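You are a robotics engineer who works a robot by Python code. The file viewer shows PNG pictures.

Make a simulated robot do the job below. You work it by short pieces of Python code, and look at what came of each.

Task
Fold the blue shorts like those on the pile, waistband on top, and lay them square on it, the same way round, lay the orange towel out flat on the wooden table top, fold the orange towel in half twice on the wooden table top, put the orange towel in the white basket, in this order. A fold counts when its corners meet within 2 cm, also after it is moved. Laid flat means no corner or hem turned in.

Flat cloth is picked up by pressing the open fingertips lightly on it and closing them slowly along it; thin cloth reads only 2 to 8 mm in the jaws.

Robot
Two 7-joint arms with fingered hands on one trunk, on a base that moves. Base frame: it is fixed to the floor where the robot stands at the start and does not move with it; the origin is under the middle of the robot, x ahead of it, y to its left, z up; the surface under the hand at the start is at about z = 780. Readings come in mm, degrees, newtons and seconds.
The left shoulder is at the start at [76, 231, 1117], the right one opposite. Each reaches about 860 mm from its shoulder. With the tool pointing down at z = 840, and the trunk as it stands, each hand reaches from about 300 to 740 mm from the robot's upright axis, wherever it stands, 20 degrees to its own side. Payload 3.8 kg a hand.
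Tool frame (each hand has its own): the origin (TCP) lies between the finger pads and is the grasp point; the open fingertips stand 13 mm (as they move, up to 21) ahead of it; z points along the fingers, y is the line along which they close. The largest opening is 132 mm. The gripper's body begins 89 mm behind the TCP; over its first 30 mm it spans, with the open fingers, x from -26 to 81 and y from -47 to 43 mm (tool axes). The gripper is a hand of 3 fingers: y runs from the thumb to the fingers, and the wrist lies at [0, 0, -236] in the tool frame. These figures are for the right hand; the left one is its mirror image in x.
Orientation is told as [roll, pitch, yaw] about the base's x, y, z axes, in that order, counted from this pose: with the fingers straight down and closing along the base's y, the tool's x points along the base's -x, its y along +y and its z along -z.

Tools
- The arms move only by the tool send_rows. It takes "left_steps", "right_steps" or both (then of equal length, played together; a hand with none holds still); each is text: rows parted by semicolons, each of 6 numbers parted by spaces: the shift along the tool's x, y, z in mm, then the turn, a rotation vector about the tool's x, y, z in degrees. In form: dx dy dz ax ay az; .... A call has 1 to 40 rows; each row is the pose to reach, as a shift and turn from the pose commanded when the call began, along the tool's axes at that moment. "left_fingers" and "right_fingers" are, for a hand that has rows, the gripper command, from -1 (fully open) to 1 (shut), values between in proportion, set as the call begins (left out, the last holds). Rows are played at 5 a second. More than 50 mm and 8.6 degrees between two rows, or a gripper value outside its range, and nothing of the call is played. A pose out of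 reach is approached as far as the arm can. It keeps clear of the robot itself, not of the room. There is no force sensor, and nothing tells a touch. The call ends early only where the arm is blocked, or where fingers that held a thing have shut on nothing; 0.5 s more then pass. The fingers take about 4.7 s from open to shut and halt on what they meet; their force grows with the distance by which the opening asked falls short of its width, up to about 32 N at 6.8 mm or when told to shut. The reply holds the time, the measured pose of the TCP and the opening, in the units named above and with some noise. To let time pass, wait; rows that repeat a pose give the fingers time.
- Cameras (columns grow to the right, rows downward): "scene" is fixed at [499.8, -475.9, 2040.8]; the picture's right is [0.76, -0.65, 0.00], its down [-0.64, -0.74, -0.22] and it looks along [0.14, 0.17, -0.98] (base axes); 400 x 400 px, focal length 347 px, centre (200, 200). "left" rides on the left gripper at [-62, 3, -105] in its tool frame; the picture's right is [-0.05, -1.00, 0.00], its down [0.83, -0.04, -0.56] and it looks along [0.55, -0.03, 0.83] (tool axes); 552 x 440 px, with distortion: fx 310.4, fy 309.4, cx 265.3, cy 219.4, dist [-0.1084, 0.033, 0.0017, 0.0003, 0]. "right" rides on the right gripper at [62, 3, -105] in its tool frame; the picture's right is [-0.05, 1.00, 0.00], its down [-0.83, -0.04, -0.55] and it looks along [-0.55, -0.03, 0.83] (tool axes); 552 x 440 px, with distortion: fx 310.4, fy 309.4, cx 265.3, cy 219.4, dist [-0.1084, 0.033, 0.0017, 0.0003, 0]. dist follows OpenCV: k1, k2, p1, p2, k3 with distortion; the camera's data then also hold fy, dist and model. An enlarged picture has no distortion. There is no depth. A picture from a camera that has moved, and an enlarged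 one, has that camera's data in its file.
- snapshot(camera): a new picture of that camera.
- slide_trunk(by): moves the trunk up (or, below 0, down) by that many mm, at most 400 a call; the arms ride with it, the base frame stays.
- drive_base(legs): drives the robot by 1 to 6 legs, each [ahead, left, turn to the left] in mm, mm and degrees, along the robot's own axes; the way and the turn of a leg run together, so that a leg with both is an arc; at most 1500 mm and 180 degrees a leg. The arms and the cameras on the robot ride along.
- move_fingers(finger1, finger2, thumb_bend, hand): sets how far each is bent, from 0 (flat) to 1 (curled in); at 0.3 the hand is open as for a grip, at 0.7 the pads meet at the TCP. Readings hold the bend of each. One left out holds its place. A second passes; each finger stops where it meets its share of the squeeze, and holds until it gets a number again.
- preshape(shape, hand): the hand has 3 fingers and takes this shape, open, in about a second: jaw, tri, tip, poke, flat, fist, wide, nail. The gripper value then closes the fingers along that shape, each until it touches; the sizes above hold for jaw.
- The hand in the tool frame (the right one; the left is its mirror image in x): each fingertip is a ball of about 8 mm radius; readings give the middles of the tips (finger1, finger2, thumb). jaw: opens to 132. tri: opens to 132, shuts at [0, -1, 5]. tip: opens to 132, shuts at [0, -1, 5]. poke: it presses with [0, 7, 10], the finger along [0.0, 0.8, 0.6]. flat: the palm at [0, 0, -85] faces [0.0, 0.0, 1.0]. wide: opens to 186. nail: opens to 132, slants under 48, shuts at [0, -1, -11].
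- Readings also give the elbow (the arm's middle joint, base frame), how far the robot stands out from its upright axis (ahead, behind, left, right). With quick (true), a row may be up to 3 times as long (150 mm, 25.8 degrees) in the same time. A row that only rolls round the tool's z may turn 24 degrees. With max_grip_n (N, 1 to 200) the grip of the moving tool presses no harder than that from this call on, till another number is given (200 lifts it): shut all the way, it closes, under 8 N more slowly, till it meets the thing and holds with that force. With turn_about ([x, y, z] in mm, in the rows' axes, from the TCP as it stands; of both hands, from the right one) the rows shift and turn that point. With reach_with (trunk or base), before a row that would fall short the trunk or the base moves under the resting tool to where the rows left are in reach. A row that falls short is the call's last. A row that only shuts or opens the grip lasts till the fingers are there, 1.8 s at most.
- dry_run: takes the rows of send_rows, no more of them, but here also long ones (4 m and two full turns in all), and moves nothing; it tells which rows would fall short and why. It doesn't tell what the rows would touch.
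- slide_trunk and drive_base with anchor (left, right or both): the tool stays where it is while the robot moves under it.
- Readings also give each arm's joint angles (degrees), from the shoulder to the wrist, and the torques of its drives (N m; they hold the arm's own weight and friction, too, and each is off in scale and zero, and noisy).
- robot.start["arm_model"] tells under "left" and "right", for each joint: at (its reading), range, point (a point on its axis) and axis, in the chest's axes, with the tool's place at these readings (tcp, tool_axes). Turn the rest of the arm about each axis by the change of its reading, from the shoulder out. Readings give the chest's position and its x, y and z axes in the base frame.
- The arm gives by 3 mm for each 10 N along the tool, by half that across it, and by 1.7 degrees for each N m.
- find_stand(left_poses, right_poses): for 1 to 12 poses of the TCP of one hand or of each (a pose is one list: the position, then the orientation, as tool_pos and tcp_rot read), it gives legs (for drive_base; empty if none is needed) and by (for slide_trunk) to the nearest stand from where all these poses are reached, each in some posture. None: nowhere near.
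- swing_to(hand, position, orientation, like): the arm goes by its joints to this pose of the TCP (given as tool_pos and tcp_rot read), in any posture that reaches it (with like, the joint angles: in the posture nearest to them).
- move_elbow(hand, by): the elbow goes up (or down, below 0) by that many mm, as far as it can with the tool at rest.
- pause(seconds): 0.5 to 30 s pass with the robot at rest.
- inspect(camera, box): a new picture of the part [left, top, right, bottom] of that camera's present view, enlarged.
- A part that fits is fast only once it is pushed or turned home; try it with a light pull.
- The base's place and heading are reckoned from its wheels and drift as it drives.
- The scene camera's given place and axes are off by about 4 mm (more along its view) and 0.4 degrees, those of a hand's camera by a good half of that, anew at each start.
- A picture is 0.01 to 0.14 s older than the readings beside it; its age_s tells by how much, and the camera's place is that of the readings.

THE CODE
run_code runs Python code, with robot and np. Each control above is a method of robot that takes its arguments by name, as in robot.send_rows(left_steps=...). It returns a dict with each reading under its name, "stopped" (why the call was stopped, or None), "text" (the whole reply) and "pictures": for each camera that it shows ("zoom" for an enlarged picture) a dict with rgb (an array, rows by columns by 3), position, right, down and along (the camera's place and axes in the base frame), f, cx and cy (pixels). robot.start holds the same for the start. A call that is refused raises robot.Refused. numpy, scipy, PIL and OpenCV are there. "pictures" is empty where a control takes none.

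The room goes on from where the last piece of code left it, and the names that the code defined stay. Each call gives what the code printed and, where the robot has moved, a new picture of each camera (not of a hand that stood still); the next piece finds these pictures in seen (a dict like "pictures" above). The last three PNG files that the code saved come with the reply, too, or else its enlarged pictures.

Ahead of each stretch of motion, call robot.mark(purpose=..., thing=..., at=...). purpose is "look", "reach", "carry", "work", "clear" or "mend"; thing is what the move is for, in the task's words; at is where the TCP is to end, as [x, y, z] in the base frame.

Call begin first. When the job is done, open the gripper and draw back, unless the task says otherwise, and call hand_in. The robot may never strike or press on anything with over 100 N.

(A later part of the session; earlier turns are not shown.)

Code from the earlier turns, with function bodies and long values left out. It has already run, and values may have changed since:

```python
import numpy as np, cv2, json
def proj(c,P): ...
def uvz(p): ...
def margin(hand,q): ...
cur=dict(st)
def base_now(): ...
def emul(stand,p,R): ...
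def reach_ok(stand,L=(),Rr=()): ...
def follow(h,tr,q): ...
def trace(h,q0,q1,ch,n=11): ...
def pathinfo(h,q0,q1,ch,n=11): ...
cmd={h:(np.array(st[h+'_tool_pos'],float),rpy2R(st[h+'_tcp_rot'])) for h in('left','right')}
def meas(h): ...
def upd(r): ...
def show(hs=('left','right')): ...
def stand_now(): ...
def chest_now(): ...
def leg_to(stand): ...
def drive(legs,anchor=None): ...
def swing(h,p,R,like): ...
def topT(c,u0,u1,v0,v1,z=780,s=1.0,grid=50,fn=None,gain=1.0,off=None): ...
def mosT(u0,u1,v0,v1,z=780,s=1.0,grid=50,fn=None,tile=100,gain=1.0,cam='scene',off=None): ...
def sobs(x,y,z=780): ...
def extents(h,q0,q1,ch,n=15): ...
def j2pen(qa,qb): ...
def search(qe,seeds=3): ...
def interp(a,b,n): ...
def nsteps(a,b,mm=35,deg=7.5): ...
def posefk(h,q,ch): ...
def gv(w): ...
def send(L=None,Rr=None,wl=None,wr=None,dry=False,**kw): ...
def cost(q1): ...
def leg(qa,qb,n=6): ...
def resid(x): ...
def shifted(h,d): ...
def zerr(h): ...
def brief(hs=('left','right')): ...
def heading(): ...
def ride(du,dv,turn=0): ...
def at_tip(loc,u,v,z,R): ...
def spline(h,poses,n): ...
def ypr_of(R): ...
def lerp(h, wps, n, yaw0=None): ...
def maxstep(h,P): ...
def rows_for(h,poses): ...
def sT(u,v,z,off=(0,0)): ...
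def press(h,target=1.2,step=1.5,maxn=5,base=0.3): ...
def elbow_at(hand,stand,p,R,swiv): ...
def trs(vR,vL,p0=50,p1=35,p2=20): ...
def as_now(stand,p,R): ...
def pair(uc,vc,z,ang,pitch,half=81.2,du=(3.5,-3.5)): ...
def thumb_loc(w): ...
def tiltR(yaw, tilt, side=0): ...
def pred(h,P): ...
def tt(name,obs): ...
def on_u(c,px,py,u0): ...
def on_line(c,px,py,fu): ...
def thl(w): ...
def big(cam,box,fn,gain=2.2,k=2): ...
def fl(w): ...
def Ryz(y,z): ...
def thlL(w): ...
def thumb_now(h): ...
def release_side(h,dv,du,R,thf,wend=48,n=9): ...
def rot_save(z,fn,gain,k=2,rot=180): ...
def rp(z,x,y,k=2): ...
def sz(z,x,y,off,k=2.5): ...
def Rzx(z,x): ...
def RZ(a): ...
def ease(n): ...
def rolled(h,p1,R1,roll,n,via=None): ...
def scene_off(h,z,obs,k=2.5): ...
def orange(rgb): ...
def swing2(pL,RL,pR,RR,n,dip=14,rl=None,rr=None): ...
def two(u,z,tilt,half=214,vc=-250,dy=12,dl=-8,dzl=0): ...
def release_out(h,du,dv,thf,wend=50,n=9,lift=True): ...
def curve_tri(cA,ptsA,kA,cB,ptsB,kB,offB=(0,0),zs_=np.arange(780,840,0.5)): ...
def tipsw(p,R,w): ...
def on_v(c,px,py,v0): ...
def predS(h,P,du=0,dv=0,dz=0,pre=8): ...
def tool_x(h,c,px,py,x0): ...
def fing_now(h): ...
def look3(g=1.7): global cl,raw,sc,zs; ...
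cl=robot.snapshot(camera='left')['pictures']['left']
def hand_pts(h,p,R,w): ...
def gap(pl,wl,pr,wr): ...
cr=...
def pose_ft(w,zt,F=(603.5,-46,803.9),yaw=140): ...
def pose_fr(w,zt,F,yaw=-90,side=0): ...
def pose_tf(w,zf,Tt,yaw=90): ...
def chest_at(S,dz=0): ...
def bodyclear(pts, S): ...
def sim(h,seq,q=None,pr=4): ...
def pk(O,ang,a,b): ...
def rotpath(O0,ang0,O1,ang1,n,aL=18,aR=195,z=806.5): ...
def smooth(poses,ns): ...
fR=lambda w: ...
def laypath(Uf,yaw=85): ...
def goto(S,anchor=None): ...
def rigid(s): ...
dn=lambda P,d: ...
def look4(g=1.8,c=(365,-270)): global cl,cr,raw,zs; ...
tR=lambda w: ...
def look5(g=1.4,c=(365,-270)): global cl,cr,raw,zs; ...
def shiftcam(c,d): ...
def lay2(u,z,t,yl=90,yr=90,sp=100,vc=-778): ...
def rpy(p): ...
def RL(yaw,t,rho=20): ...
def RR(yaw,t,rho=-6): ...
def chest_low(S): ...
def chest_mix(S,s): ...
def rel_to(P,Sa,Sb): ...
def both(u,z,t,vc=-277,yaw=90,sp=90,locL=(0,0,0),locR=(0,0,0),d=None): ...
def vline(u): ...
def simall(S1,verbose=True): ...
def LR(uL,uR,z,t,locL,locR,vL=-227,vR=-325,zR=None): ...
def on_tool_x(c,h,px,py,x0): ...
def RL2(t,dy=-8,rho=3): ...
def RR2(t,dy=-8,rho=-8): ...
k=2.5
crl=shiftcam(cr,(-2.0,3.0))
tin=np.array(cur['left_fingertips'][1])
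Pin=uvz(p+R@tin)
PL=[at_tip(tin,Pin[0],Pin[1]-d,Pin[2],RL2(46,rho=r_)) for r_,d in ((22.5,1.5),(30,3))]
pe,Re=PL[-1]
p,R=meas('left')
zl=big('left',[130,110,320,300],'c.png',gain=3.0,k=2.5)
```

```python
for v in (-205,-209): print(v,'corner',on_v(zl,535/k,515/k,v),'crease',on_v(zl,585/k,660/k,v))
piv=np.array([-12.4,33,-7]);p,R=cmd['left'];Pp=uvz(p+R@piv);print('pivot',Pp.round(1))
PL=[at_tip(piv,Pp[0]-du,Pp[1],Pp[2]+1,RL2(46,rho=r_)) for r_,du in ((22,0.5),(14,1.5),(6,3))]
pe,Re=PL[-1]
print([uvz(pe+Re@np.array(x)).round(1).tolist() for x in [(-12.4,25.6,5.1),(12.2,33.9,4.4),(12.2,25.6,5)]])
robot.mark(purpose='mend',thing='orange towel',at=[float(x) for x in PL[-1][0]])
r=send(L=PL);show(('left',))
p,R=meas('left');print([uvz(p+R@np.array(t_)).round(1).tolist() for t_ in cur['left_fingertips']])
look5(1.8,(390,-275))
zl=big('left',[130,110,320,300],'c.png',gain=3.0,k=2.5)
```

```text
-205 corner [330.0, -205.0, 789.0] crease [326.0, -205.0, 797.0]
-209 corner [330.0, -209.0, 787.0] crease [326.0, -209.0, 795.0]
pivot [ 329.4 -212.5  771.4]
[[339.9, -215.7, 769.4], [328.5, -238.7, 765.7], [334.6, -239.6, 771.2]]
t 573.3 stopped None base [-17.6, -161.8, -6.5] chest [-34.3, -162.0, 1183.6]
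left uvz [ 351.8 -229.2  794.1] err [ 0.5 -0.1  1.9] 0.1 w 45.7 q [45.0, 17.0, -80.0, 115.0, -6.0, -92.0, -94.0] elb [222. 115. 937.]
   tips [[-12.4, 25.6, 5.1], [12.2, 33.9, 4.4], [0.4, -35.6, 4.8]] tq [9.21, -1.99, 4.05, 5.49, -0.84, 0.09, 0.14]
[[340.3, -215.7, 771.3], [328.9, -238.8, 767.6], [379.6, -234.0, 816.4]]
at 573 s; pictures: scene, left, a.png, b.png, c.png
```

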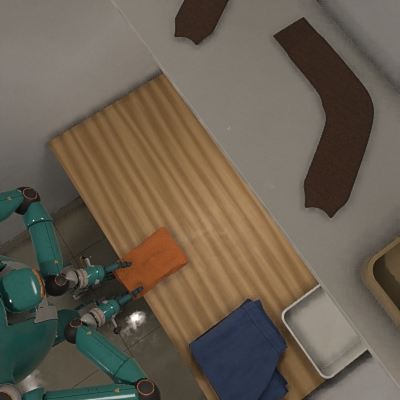

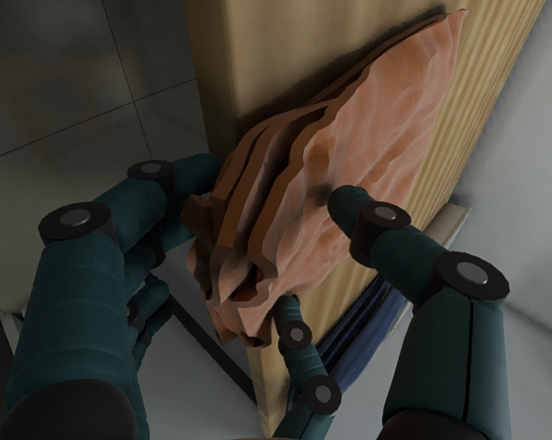

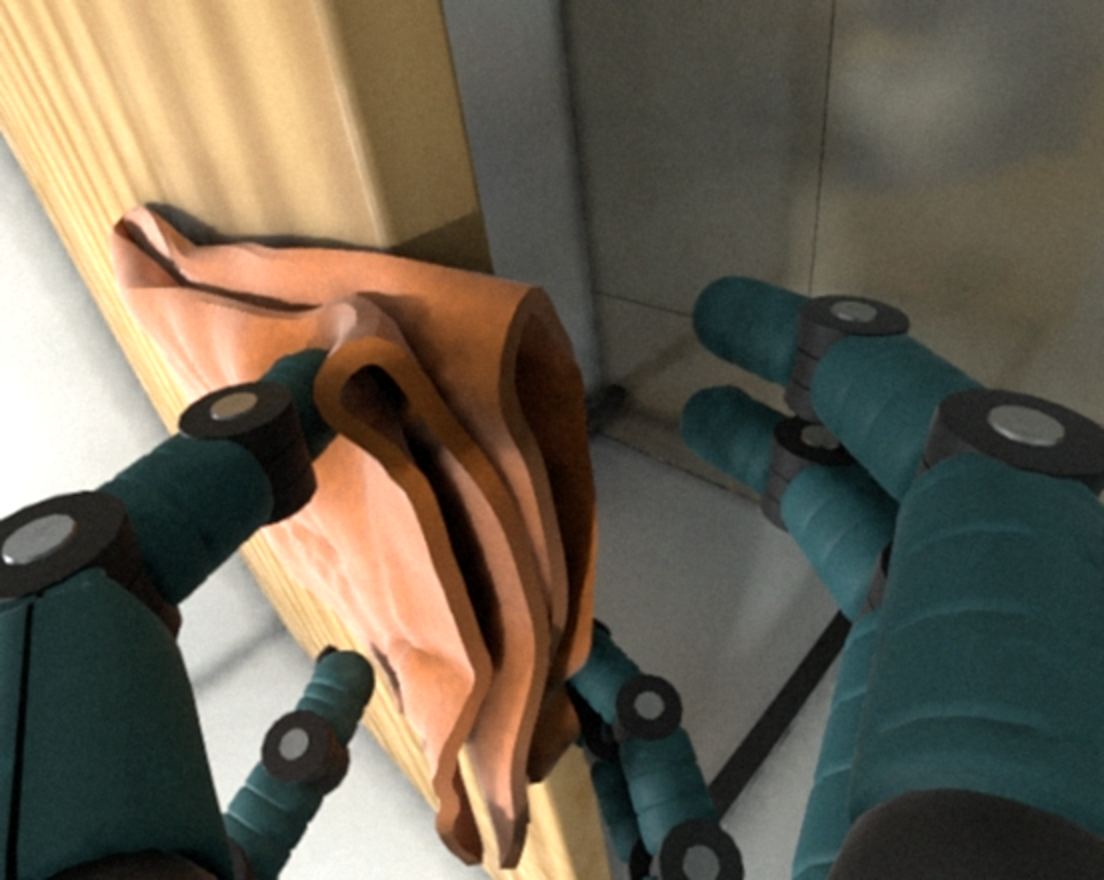

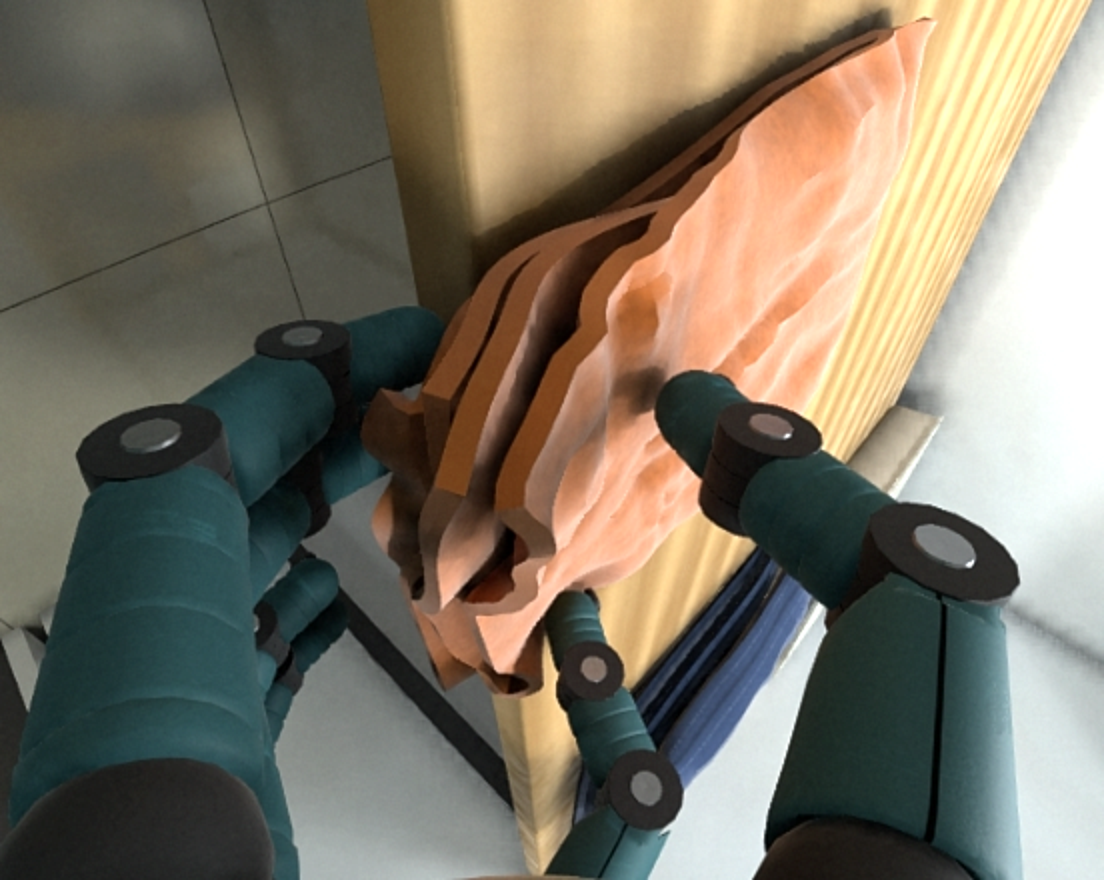

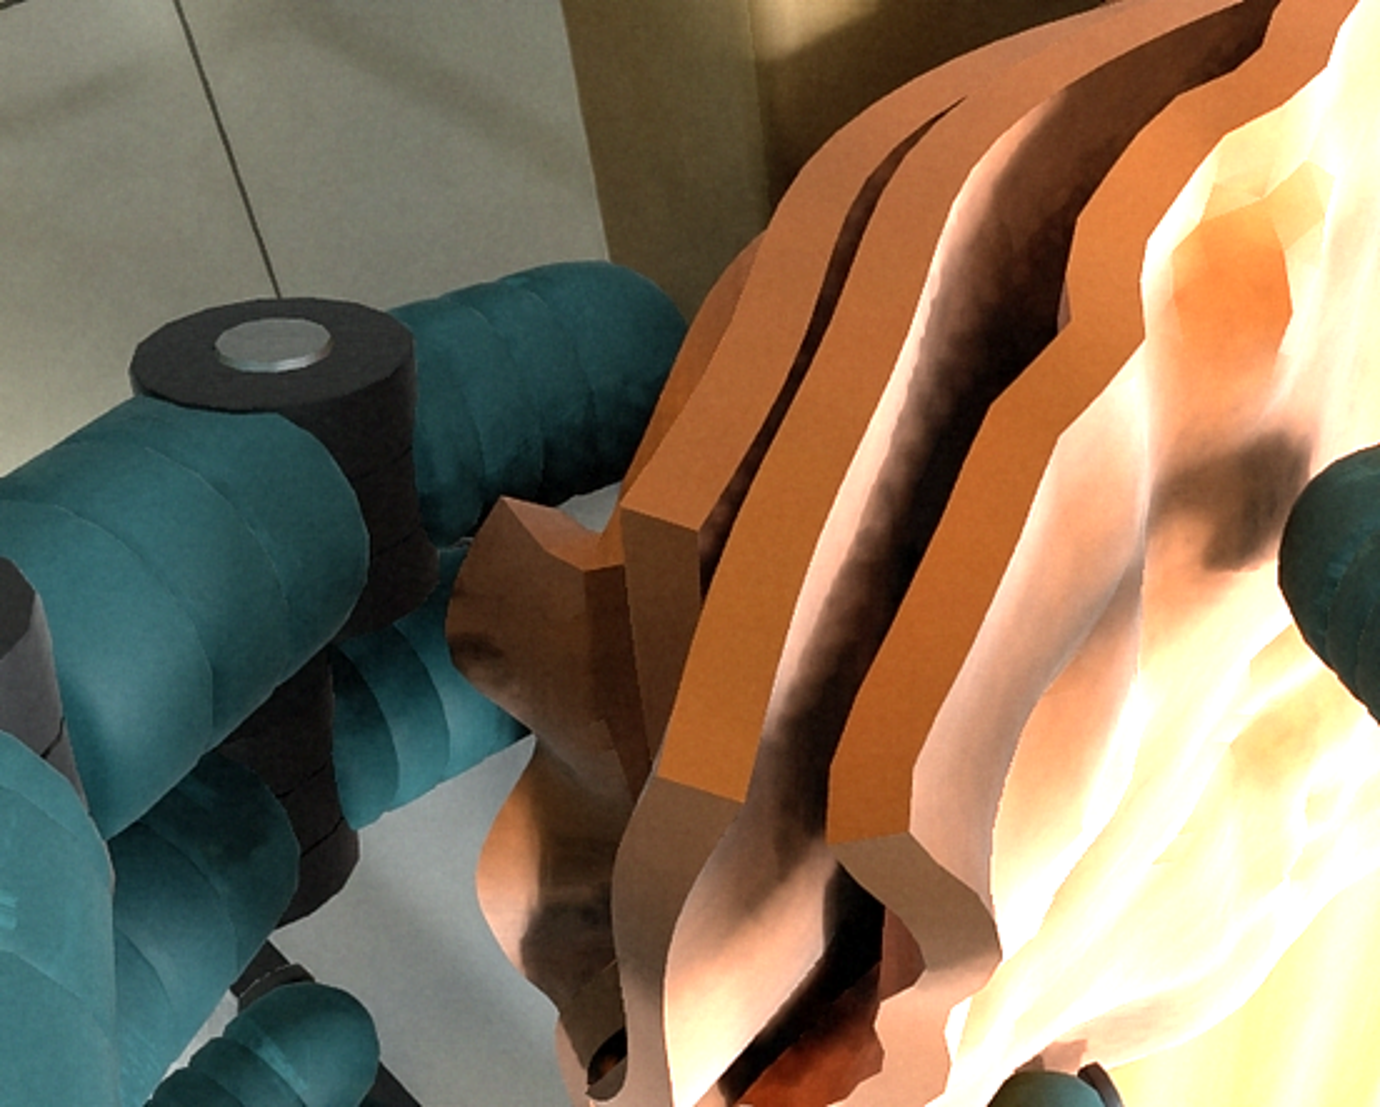

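```python
robot.mark(purpose='mend',thing='orange towel',at=[float(x) for x in cmd['left'][0]])
r=upd(robot.move_fingers(finger2=0.46,hand='left'))
p,R=cmd['left'];Pp=uvz(p+R@piv)
PL=[at_tip(piv,Pp[0]-du,Pp[1],Pp[2]+dz,RL2(46,rho=r_,dy=dy)) for r_,dy,du,dz in ((4,-6.5,2.5,2.5),(2,-5,5,5.5))]
print([gap(a,46,cmd['right'],64) for a in PL])
r=send(L=PL);show(('left',))
p,R=meas('left');print([uvz(p+R@np.array(t_)).round(1).tolist() for t_ in cur['left_fingertips']],[uvz(p+R@np.array([12.2,y,5])).round(1).tolist() for y in (35,25.6)])
look5(1.8,(390,-275))
zl=big('left',[130,110,320,300],'c.png',gain=3.0,k=2.5)
```

```text
[np.float64(-6.7), np.float64(-9.6)]
t 575.0 stopped None base [-17.6, -161.7, -6.5] chest [-34.3, -161.9, 1183.6]
left uvz [ 347.6 -227.9  798.5] err [-0.2 -0.4  1.4] 0.3 w 45.7 q [45.0, 12.0, -80.0, 113.0, -8.0, -100.0, -93.0] elb [218.  89. 931.]
   tips [[-12.4, 25.6, 5.1], [11.4, 48.1, 4.4], [0.4, -35.6, 4.8]] tq [9.32, -2.92, 4.41, 5.19, -0.77, 0.01, 0.02]
[[334.9, -214.6, 776.2], [316.2, -237.0, 761.2], [375.7, -230.8, 820.8]] [[325.6, -238.5, 770.2], [332.2, -239.1, 776.9]]
at 575 s; pictures: scene, left, a.png, b.png, c.png
```

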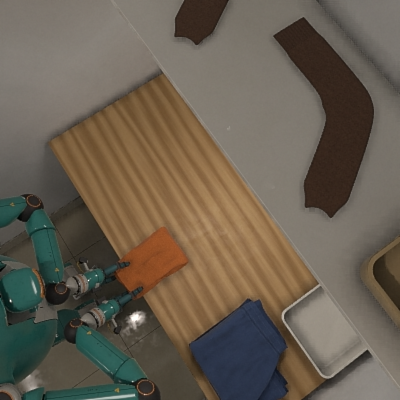

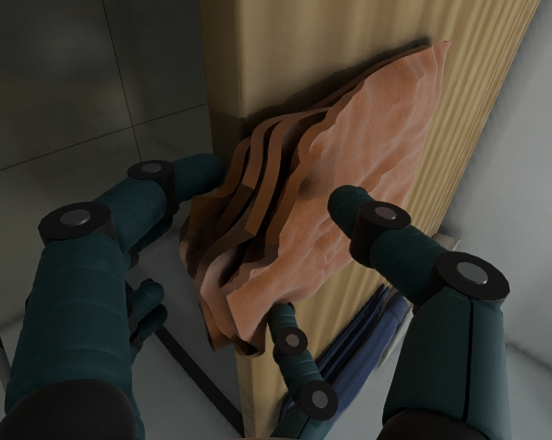

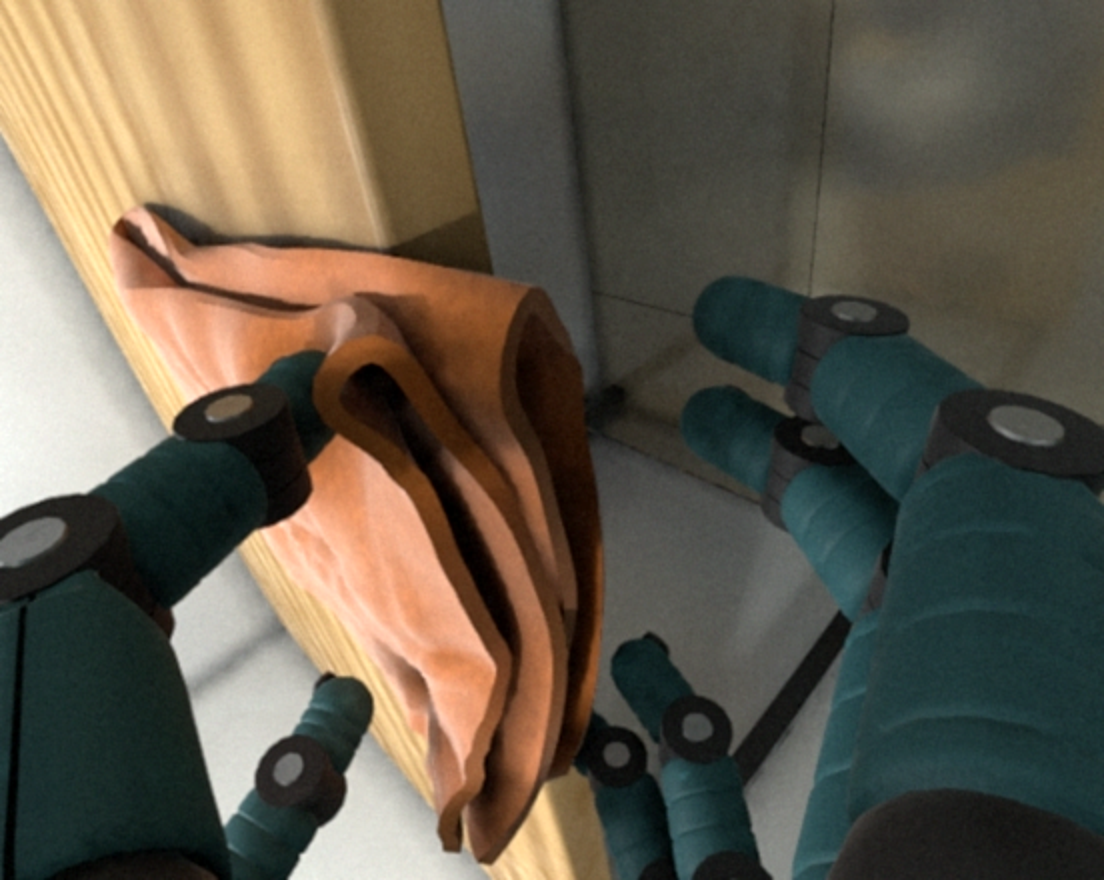

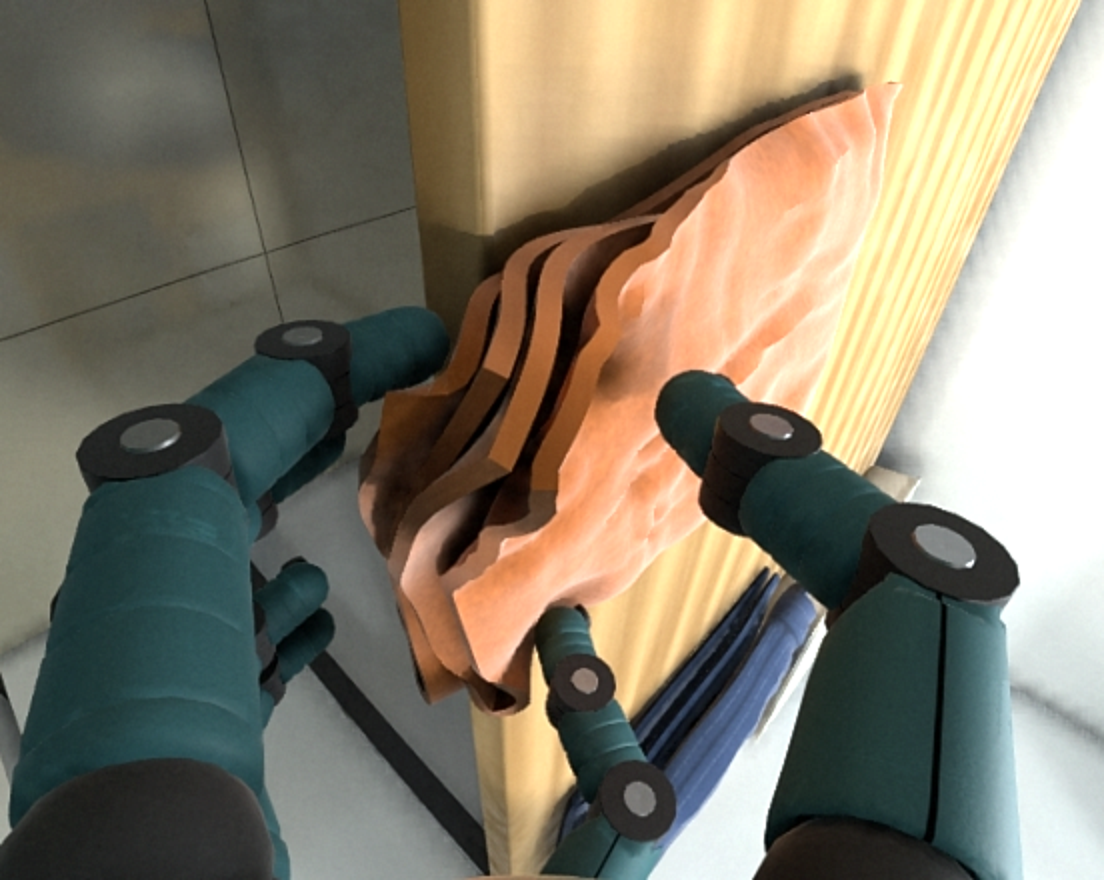

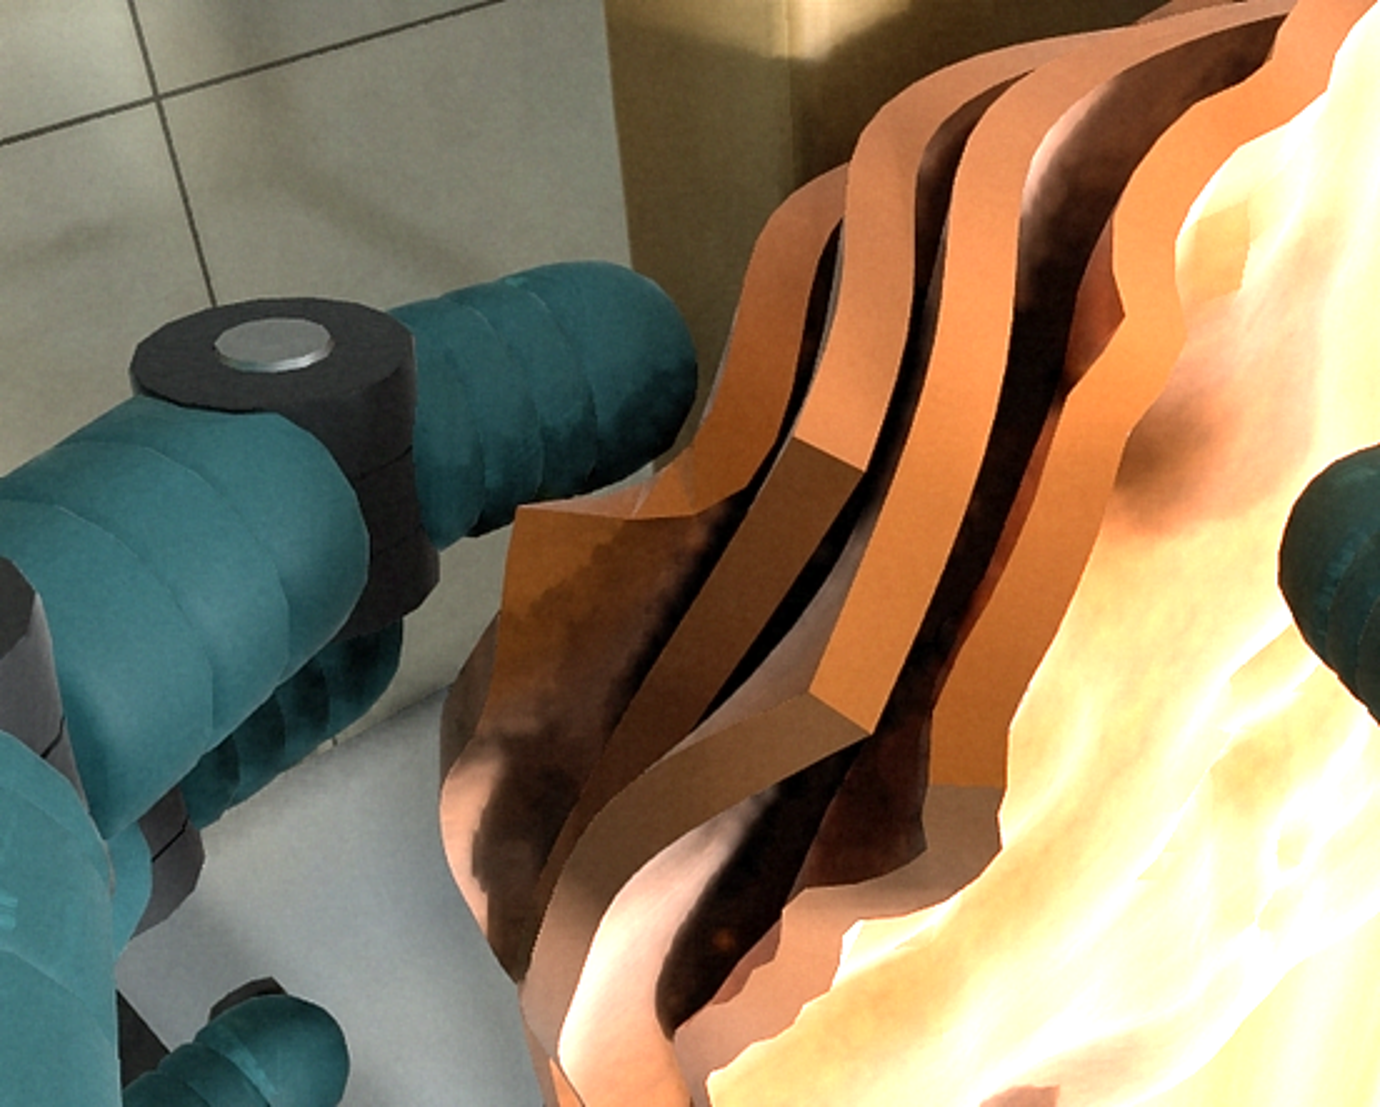

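```python
crl=shiftcam(cr,(-2.0,3.0))
print('R',[on_v(crl,x/2,y/2,-238) for x,y in [(604,560),(603,610),(600,660),(595,700),(585,740)]])
print('L',[on_v(zl,x/k,y/k,-238) for x,y in [(500,615),(465,660),(445,720),(440,790),(465,880)]])
for v in (-205,-209): print(v,'corner',on_v(zl,518/k,508/k,v),'crease',on_v(zl,700/k,480/k,v),'L2',on_v(zl,828/k,455/k,v+5),'L3',on_v(zl,840/k,712/k,v+3),'L4',on_v(zl,965/k,785/k,v))
print('inner ball in right cam',np.array(proj(crl,p+R@np.array(cur['left_fingertips'][1])))*2)
```

```text
R [[350.0, -238.0, 744.0], [337.0, -238.0, 759.0], [327.0, -238.0, 772.0], [320.0, -238.0, 782.0], [314.0, -238.0, 791.0]]
L [[328.0, -238.0, 772.0], [323.0, -238.0, 774.0], [319.0, -238.0, 779.0], [314.0, -238.0, 784.0], [311.0, -238.0, 793.0]]
-205 corner [313.0, -205.0, 804.0] crease [321.0, -205.0, 808.0] L2 [322.0, -200.0, 817.0] L3 [311.0, -202.0, 828.0] L4 [314.0, -205.0, 833.0]
-209 corner [316.0, -209.0, 798.0] crease [325.0, -209.0, 803.0] L2 [326.0, -204.0, 812.0] L3 [314.0, -206.0, 825.0] L4 [317.0, -209.0, 830.0]
inner ball in right cam [656.20537637 657.26611556]
at 575 s; pictures: none, as the robot has not moved
```

```python
clr=shiftcam(cl,(2.0,-3.0,4.0))
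print('right fingers in left cam',[(np.array(proj(clr,meas('right')[0]+meas('right')[1]@np.array(t_)))*2).round().tolist() for t_ in cur['right_fingertips']])
for v in (-335,-320,-305,-285):
    print(v,'R',[on_v(cr,x/2,y/2,v) for x,y in [(560,325),(582,372),(588,420),(597,480)]])
    print(v,'L',[on_v(clr,x/2,y/2,v) for x,y in [(388,560),(400,610),(412,660),(422,700)]])
zl2=big('left',[150,250,290,380],'b.png',gain=3.0,k=2.5)
zr=big('right',[200,120,350,330],'a.png',gain=3.2,k=2.5)
pr_,Rr_=meas('right');print([uvz(pr_+Rr_@np.array(t_)).round(1).tolist() for t_ in cur['right_fingertips']])
```

```text
right fingers in left cam [[312.0, 621.0], [302.0, 578.0], [567.0, 626.0]]
-335 R [[335.0, -335.0, 764.0], [320.0, -335.0, 775.0], [309.0, -335.0, 785.0], [299.0, -335.0, 795.0]]
-335 L [[347.0, -335.0, 732.0], [336.0, -335.0, 753.0], [328.0, -335.0, 771.0], [321.0, -335.0, 783.0]]
-320 R [[359.0, -320.0, 743.0], [338.0, -320.0, 757.0], [325.0, -320.0, 770.0], [312.0, -320.0, 782.0]]
-320 L [[341.0, -320.0, 744.0], [331.0, -320.0, 763.0], [323.0, -320.0, 779.0], [318.0, -320.0, 791.0]]
-305 R [[382.0, -305.0, 722.0], [357.0, -305.0, 739.0], [341.0, -305.0, 755.0], [325.0, -305.0, 770.0]]
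-305 L [[335.0, -305.0, 756.0], [327.0, -305.0, 773.0], [319.0, -305.0, 788.0], [314.0, -305.0, 798.0]]
-285 R [[413.0, -285.0, 694.0], [382.0, -285.0, 715.0], [362.0, -285.0, 734.0], [342.0, -285.0, 753.0]]
-285 L [[327.0, -285.0, 771.0], [320.0, -285.0, 786.0], [314.0, -285.0, 799.0], [309.0, -285.0, 808.0]]
[[311.5, -328.8, 740.0], [312.8, -305.8, 742.1], [366.2, -325.8, 801.2]]
at 575 s; pictures: b.png, a.png
```

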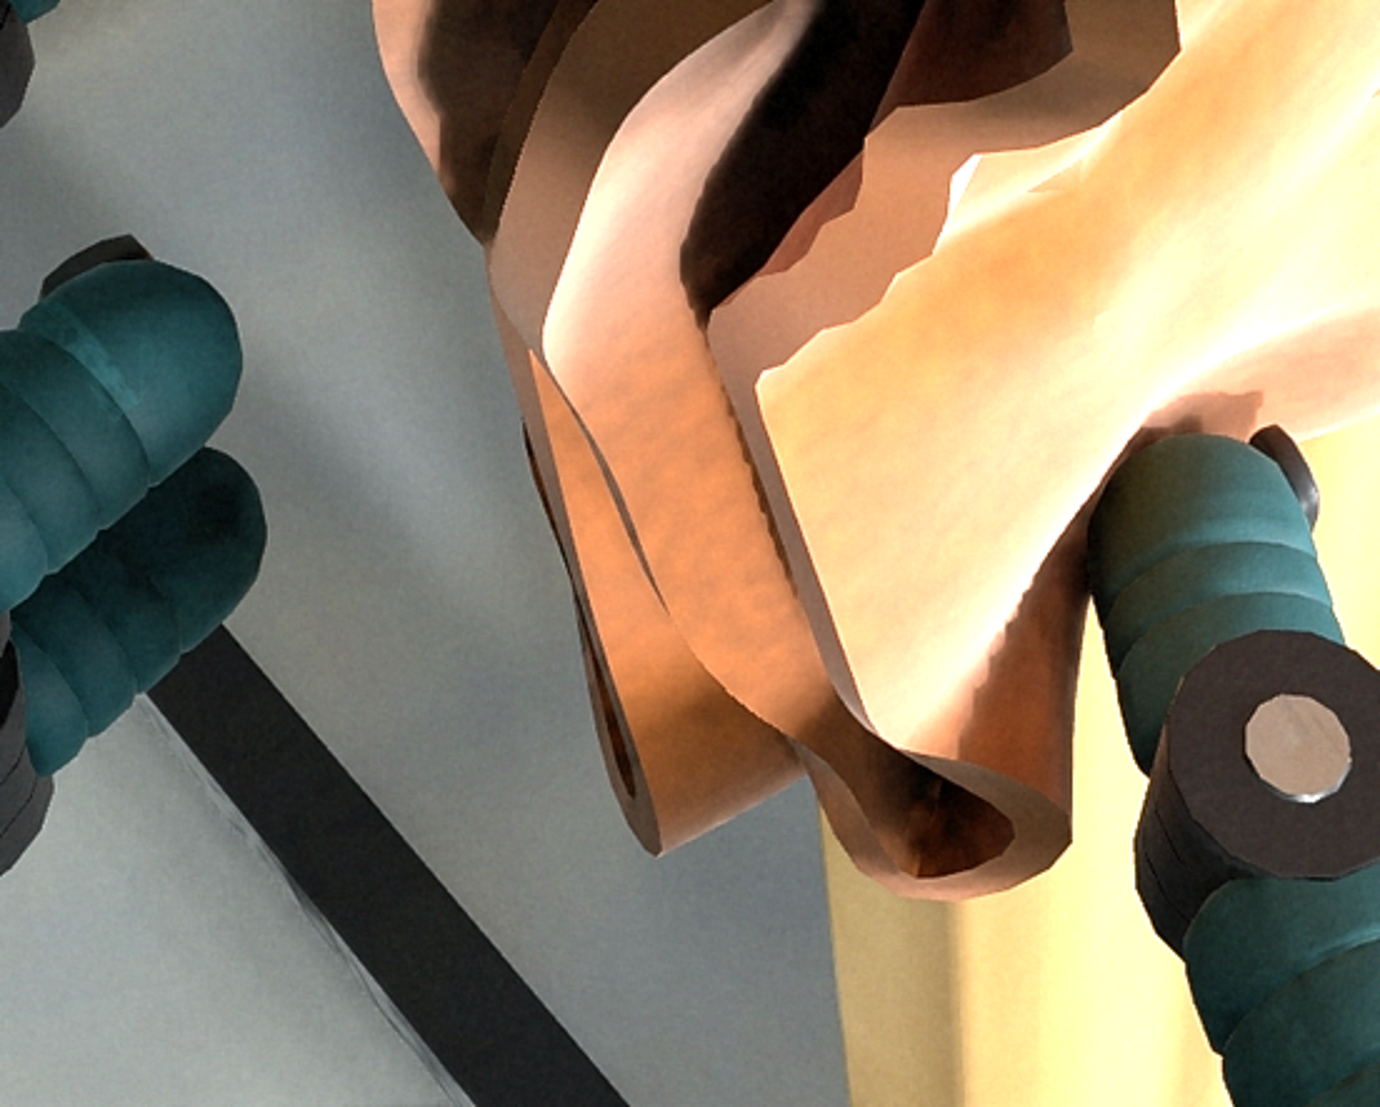

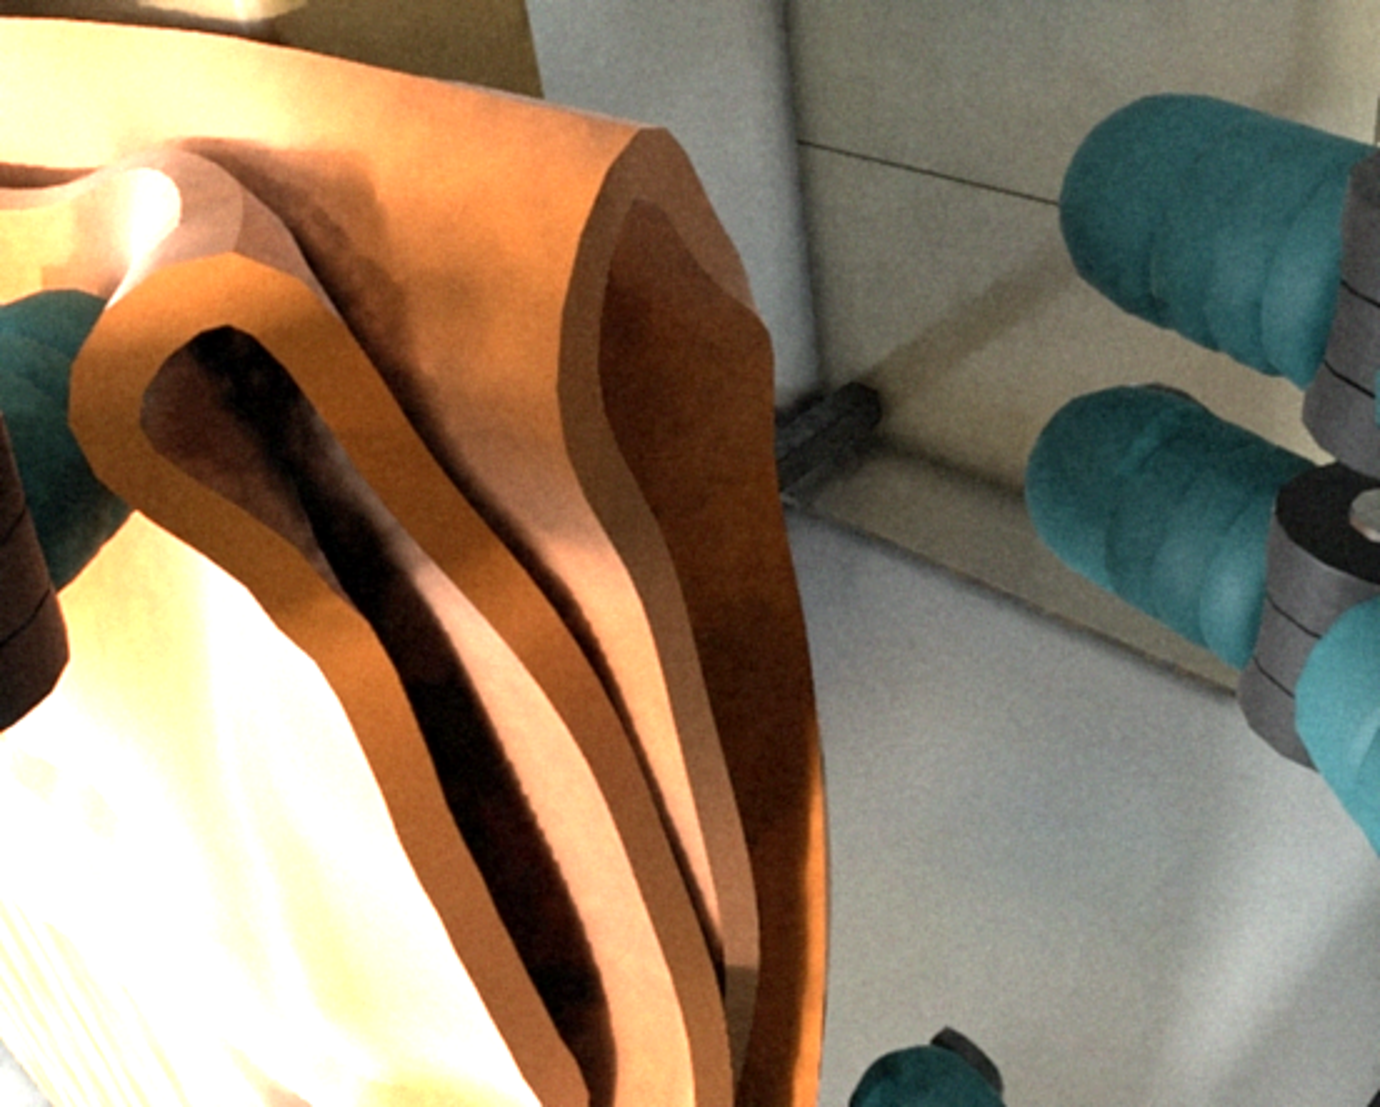

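```python
PR=[at_tip(thl(69.6),368,-325,803,RR2(47.5)),at_tip(thl(75),374,-327,807,RR2(49)),at_tip(fl(76),329,-322,737,RR2(50)),at_tip(fl(76),341,-323,737,RR2(50)),at_tip(fl(76),347,-323,739,RR2(50)),at_tip(fl(76),346,-323,746,RR2(50)),at_tip(fl(76),344.5,-323,752,RR2(50))]
PR2=[at_tip(fl(w),u,-323,z,RR2(t)) for w,(u,z,t) in zip([70.4,64.8,59.2,53.6,52],[(342,758,50),(339,763,49),(336.5,768,48),(335,771,47),(335,773,46)])]
print([gap(cmd['left'],50,b,70) for b in PR+PR2])
robot.mark(purpose='reach',thing='orange towel',at=[float(x) for x in PR2[-1][0]])
r=send(Rr=PR,wr=76)
look5(1.8,(390,-275));show(('right',))
```

```text
[np.float64(-8.8), np.float64(-7.6), np.float64(-4.1), np.float64(0.5), np.float64(2.3), np.float64(-1.8), np.float64(-5.0), np.float64(-8.8), np.float64(-10.9), np.float64(-12.2), np.float64(-12.6), np.float64(-11.5)]
t 576.9 stopped None base [-17.6, -161.7, -6.5] chest [-34.7, -162.0, 1184.0]
right uvz [ 370.7 -327.8  791.2] err [ 0.9 -0.6  1.3] 0.2 w 76.2 q [67.0, 49.0, -113.0, 132.0, -8.0, -89.0, -52.0] elb [ 273. -583. 1086.]
   tips [[11.5, 45.8, 4.4], [-12.1, 44.8, 6.4], [-0.5, -46.8, 3.8]] tq [11.94, 3.37, 3.31, 2.63, -0.42, -0.24, -0.04]
at 577 s; pictures: scene, right, a.png, b.png, c.png
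```

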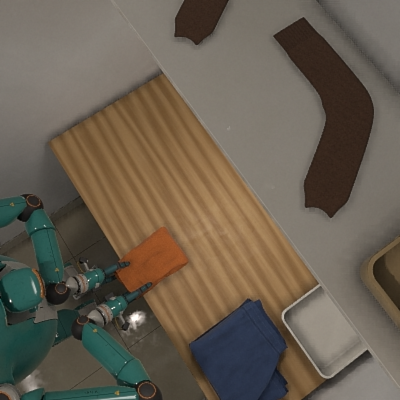

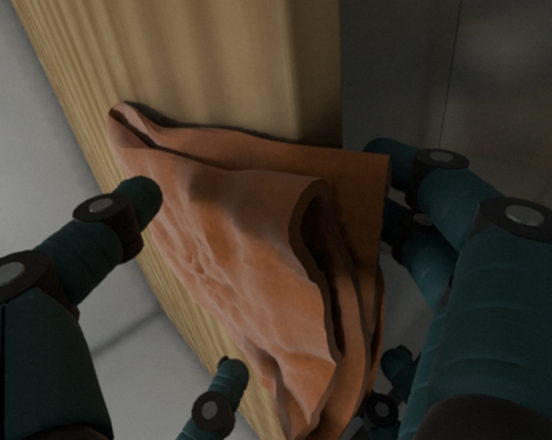

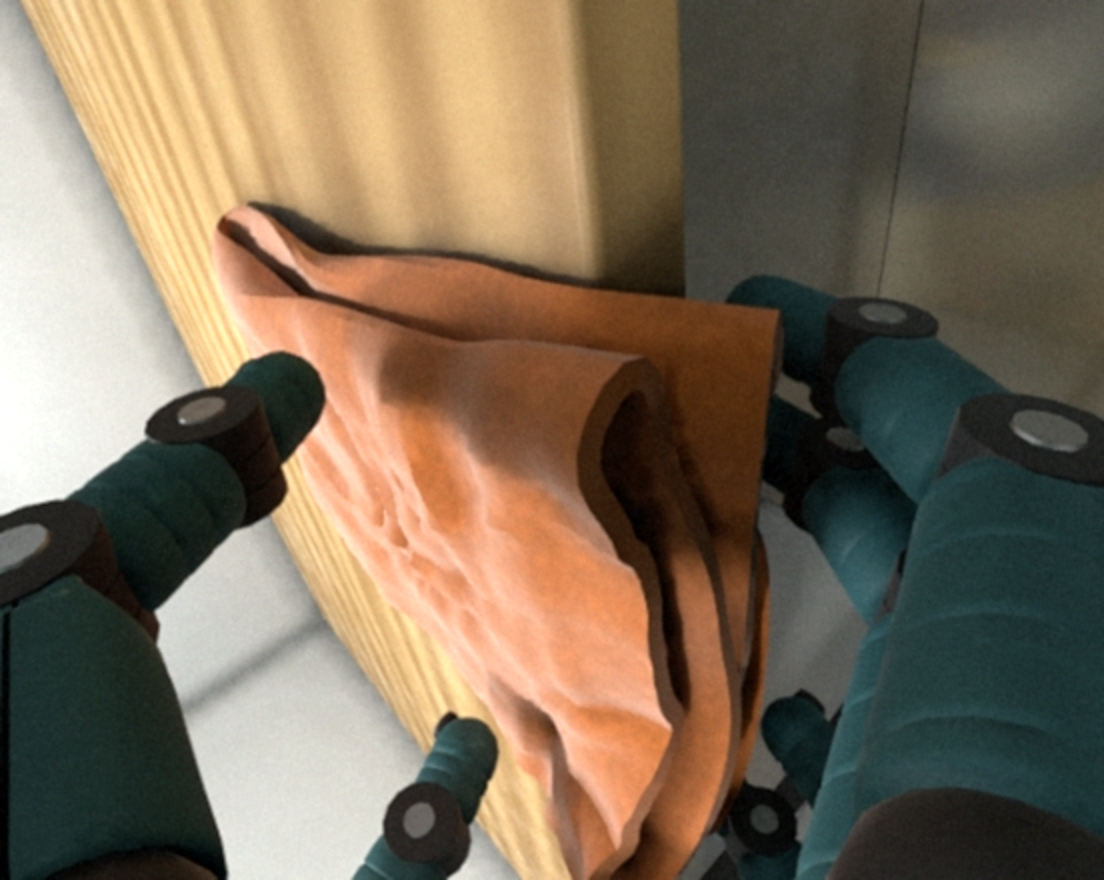

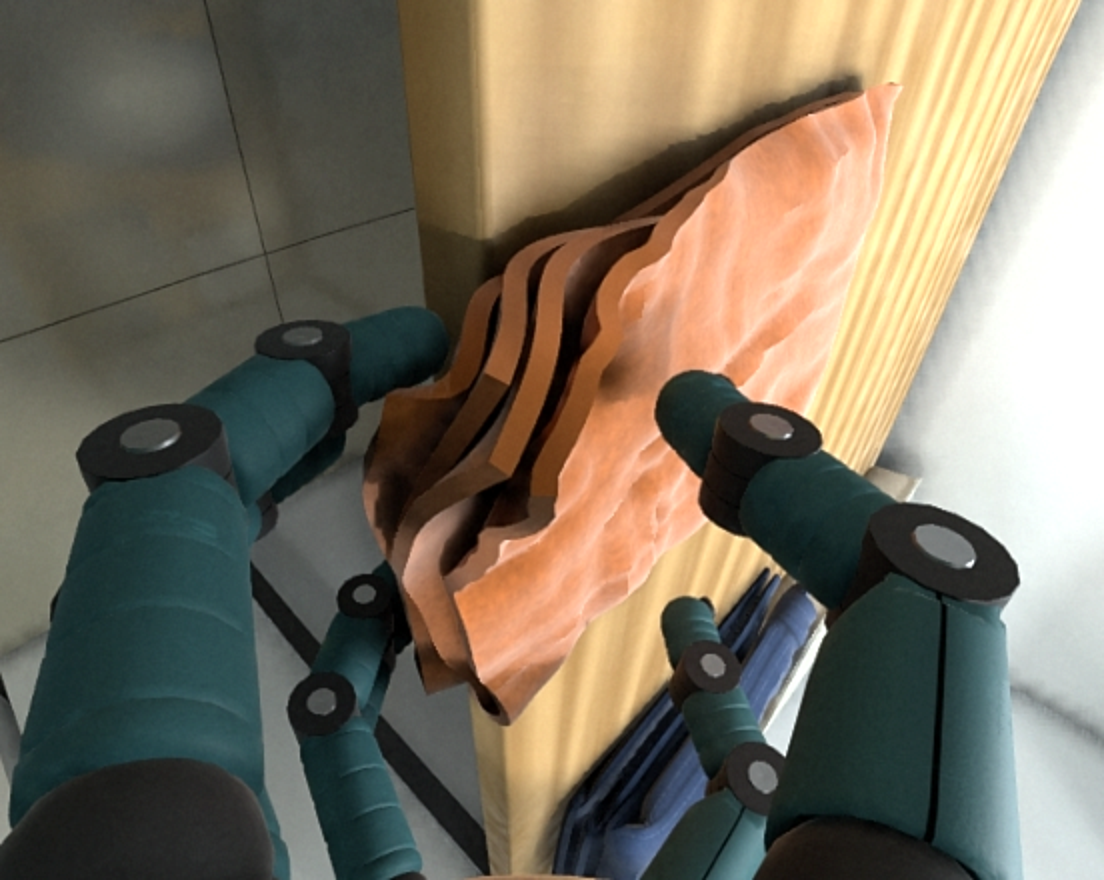

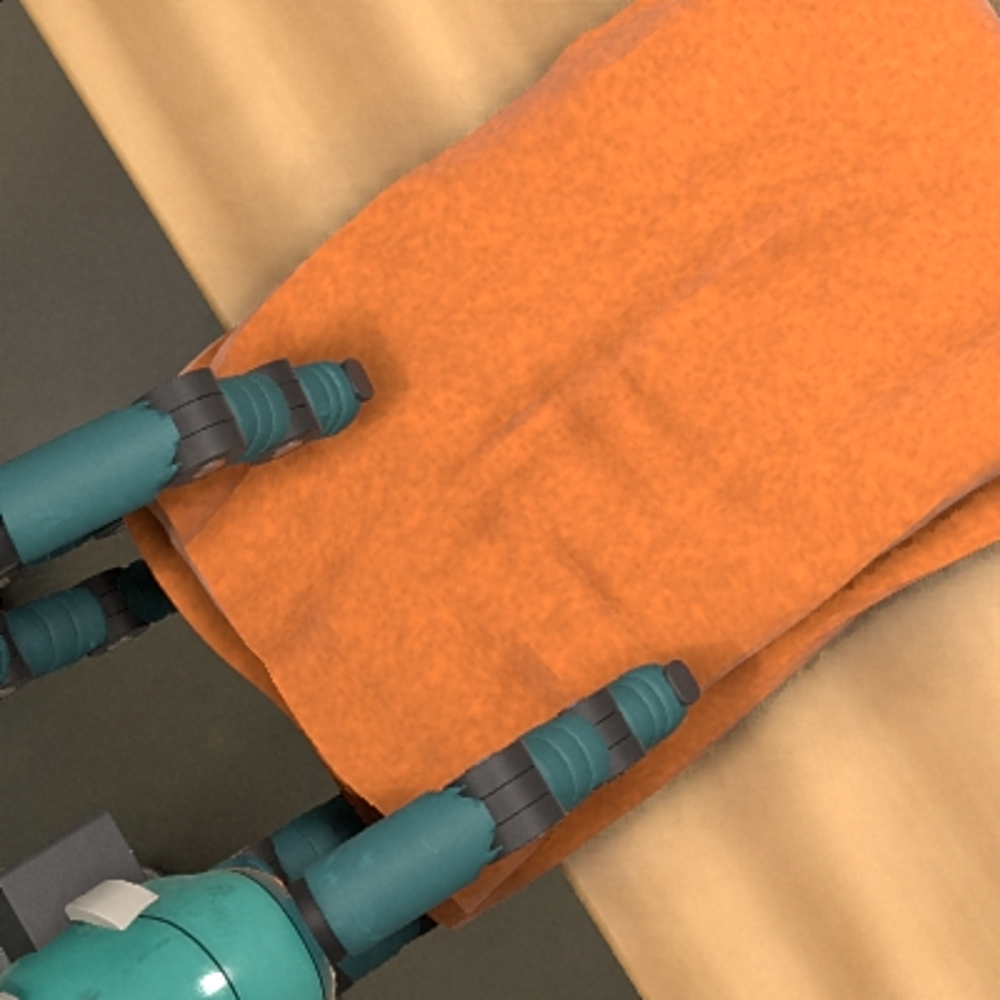

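```python
r=send(Rr=PR2,wr=52)
look5(1.8,(390,-275));show(('right',))
zr=big('right',[220,110,420,330],'c.png',gain=3.0,k=2.5)
```

```text
t 578.3 stopped None base [-17.6, -161.7, -6.5] chest [-34.6, -161.9, 1184.0]
right uvz [ 355.1 -326.3  801.8] err [0.6 0.1 1.4] 0.3 w 51.3 q [68.0, 51.0, -112.0, 136.0, -4.0, -89.0, -53.0] elb [ 272. -588. 1096.]
   tips [[11.5, 32.7, 4.9], [-11.7, 34.4, 6.0], [0.0, -34.7, 4.2]] tq [12.15, 3.73, 2.87, 2.96, -0.45, -0.09, -0.02]
at 578 s; pictures: scene, right, a.png, b.png, c.png
```

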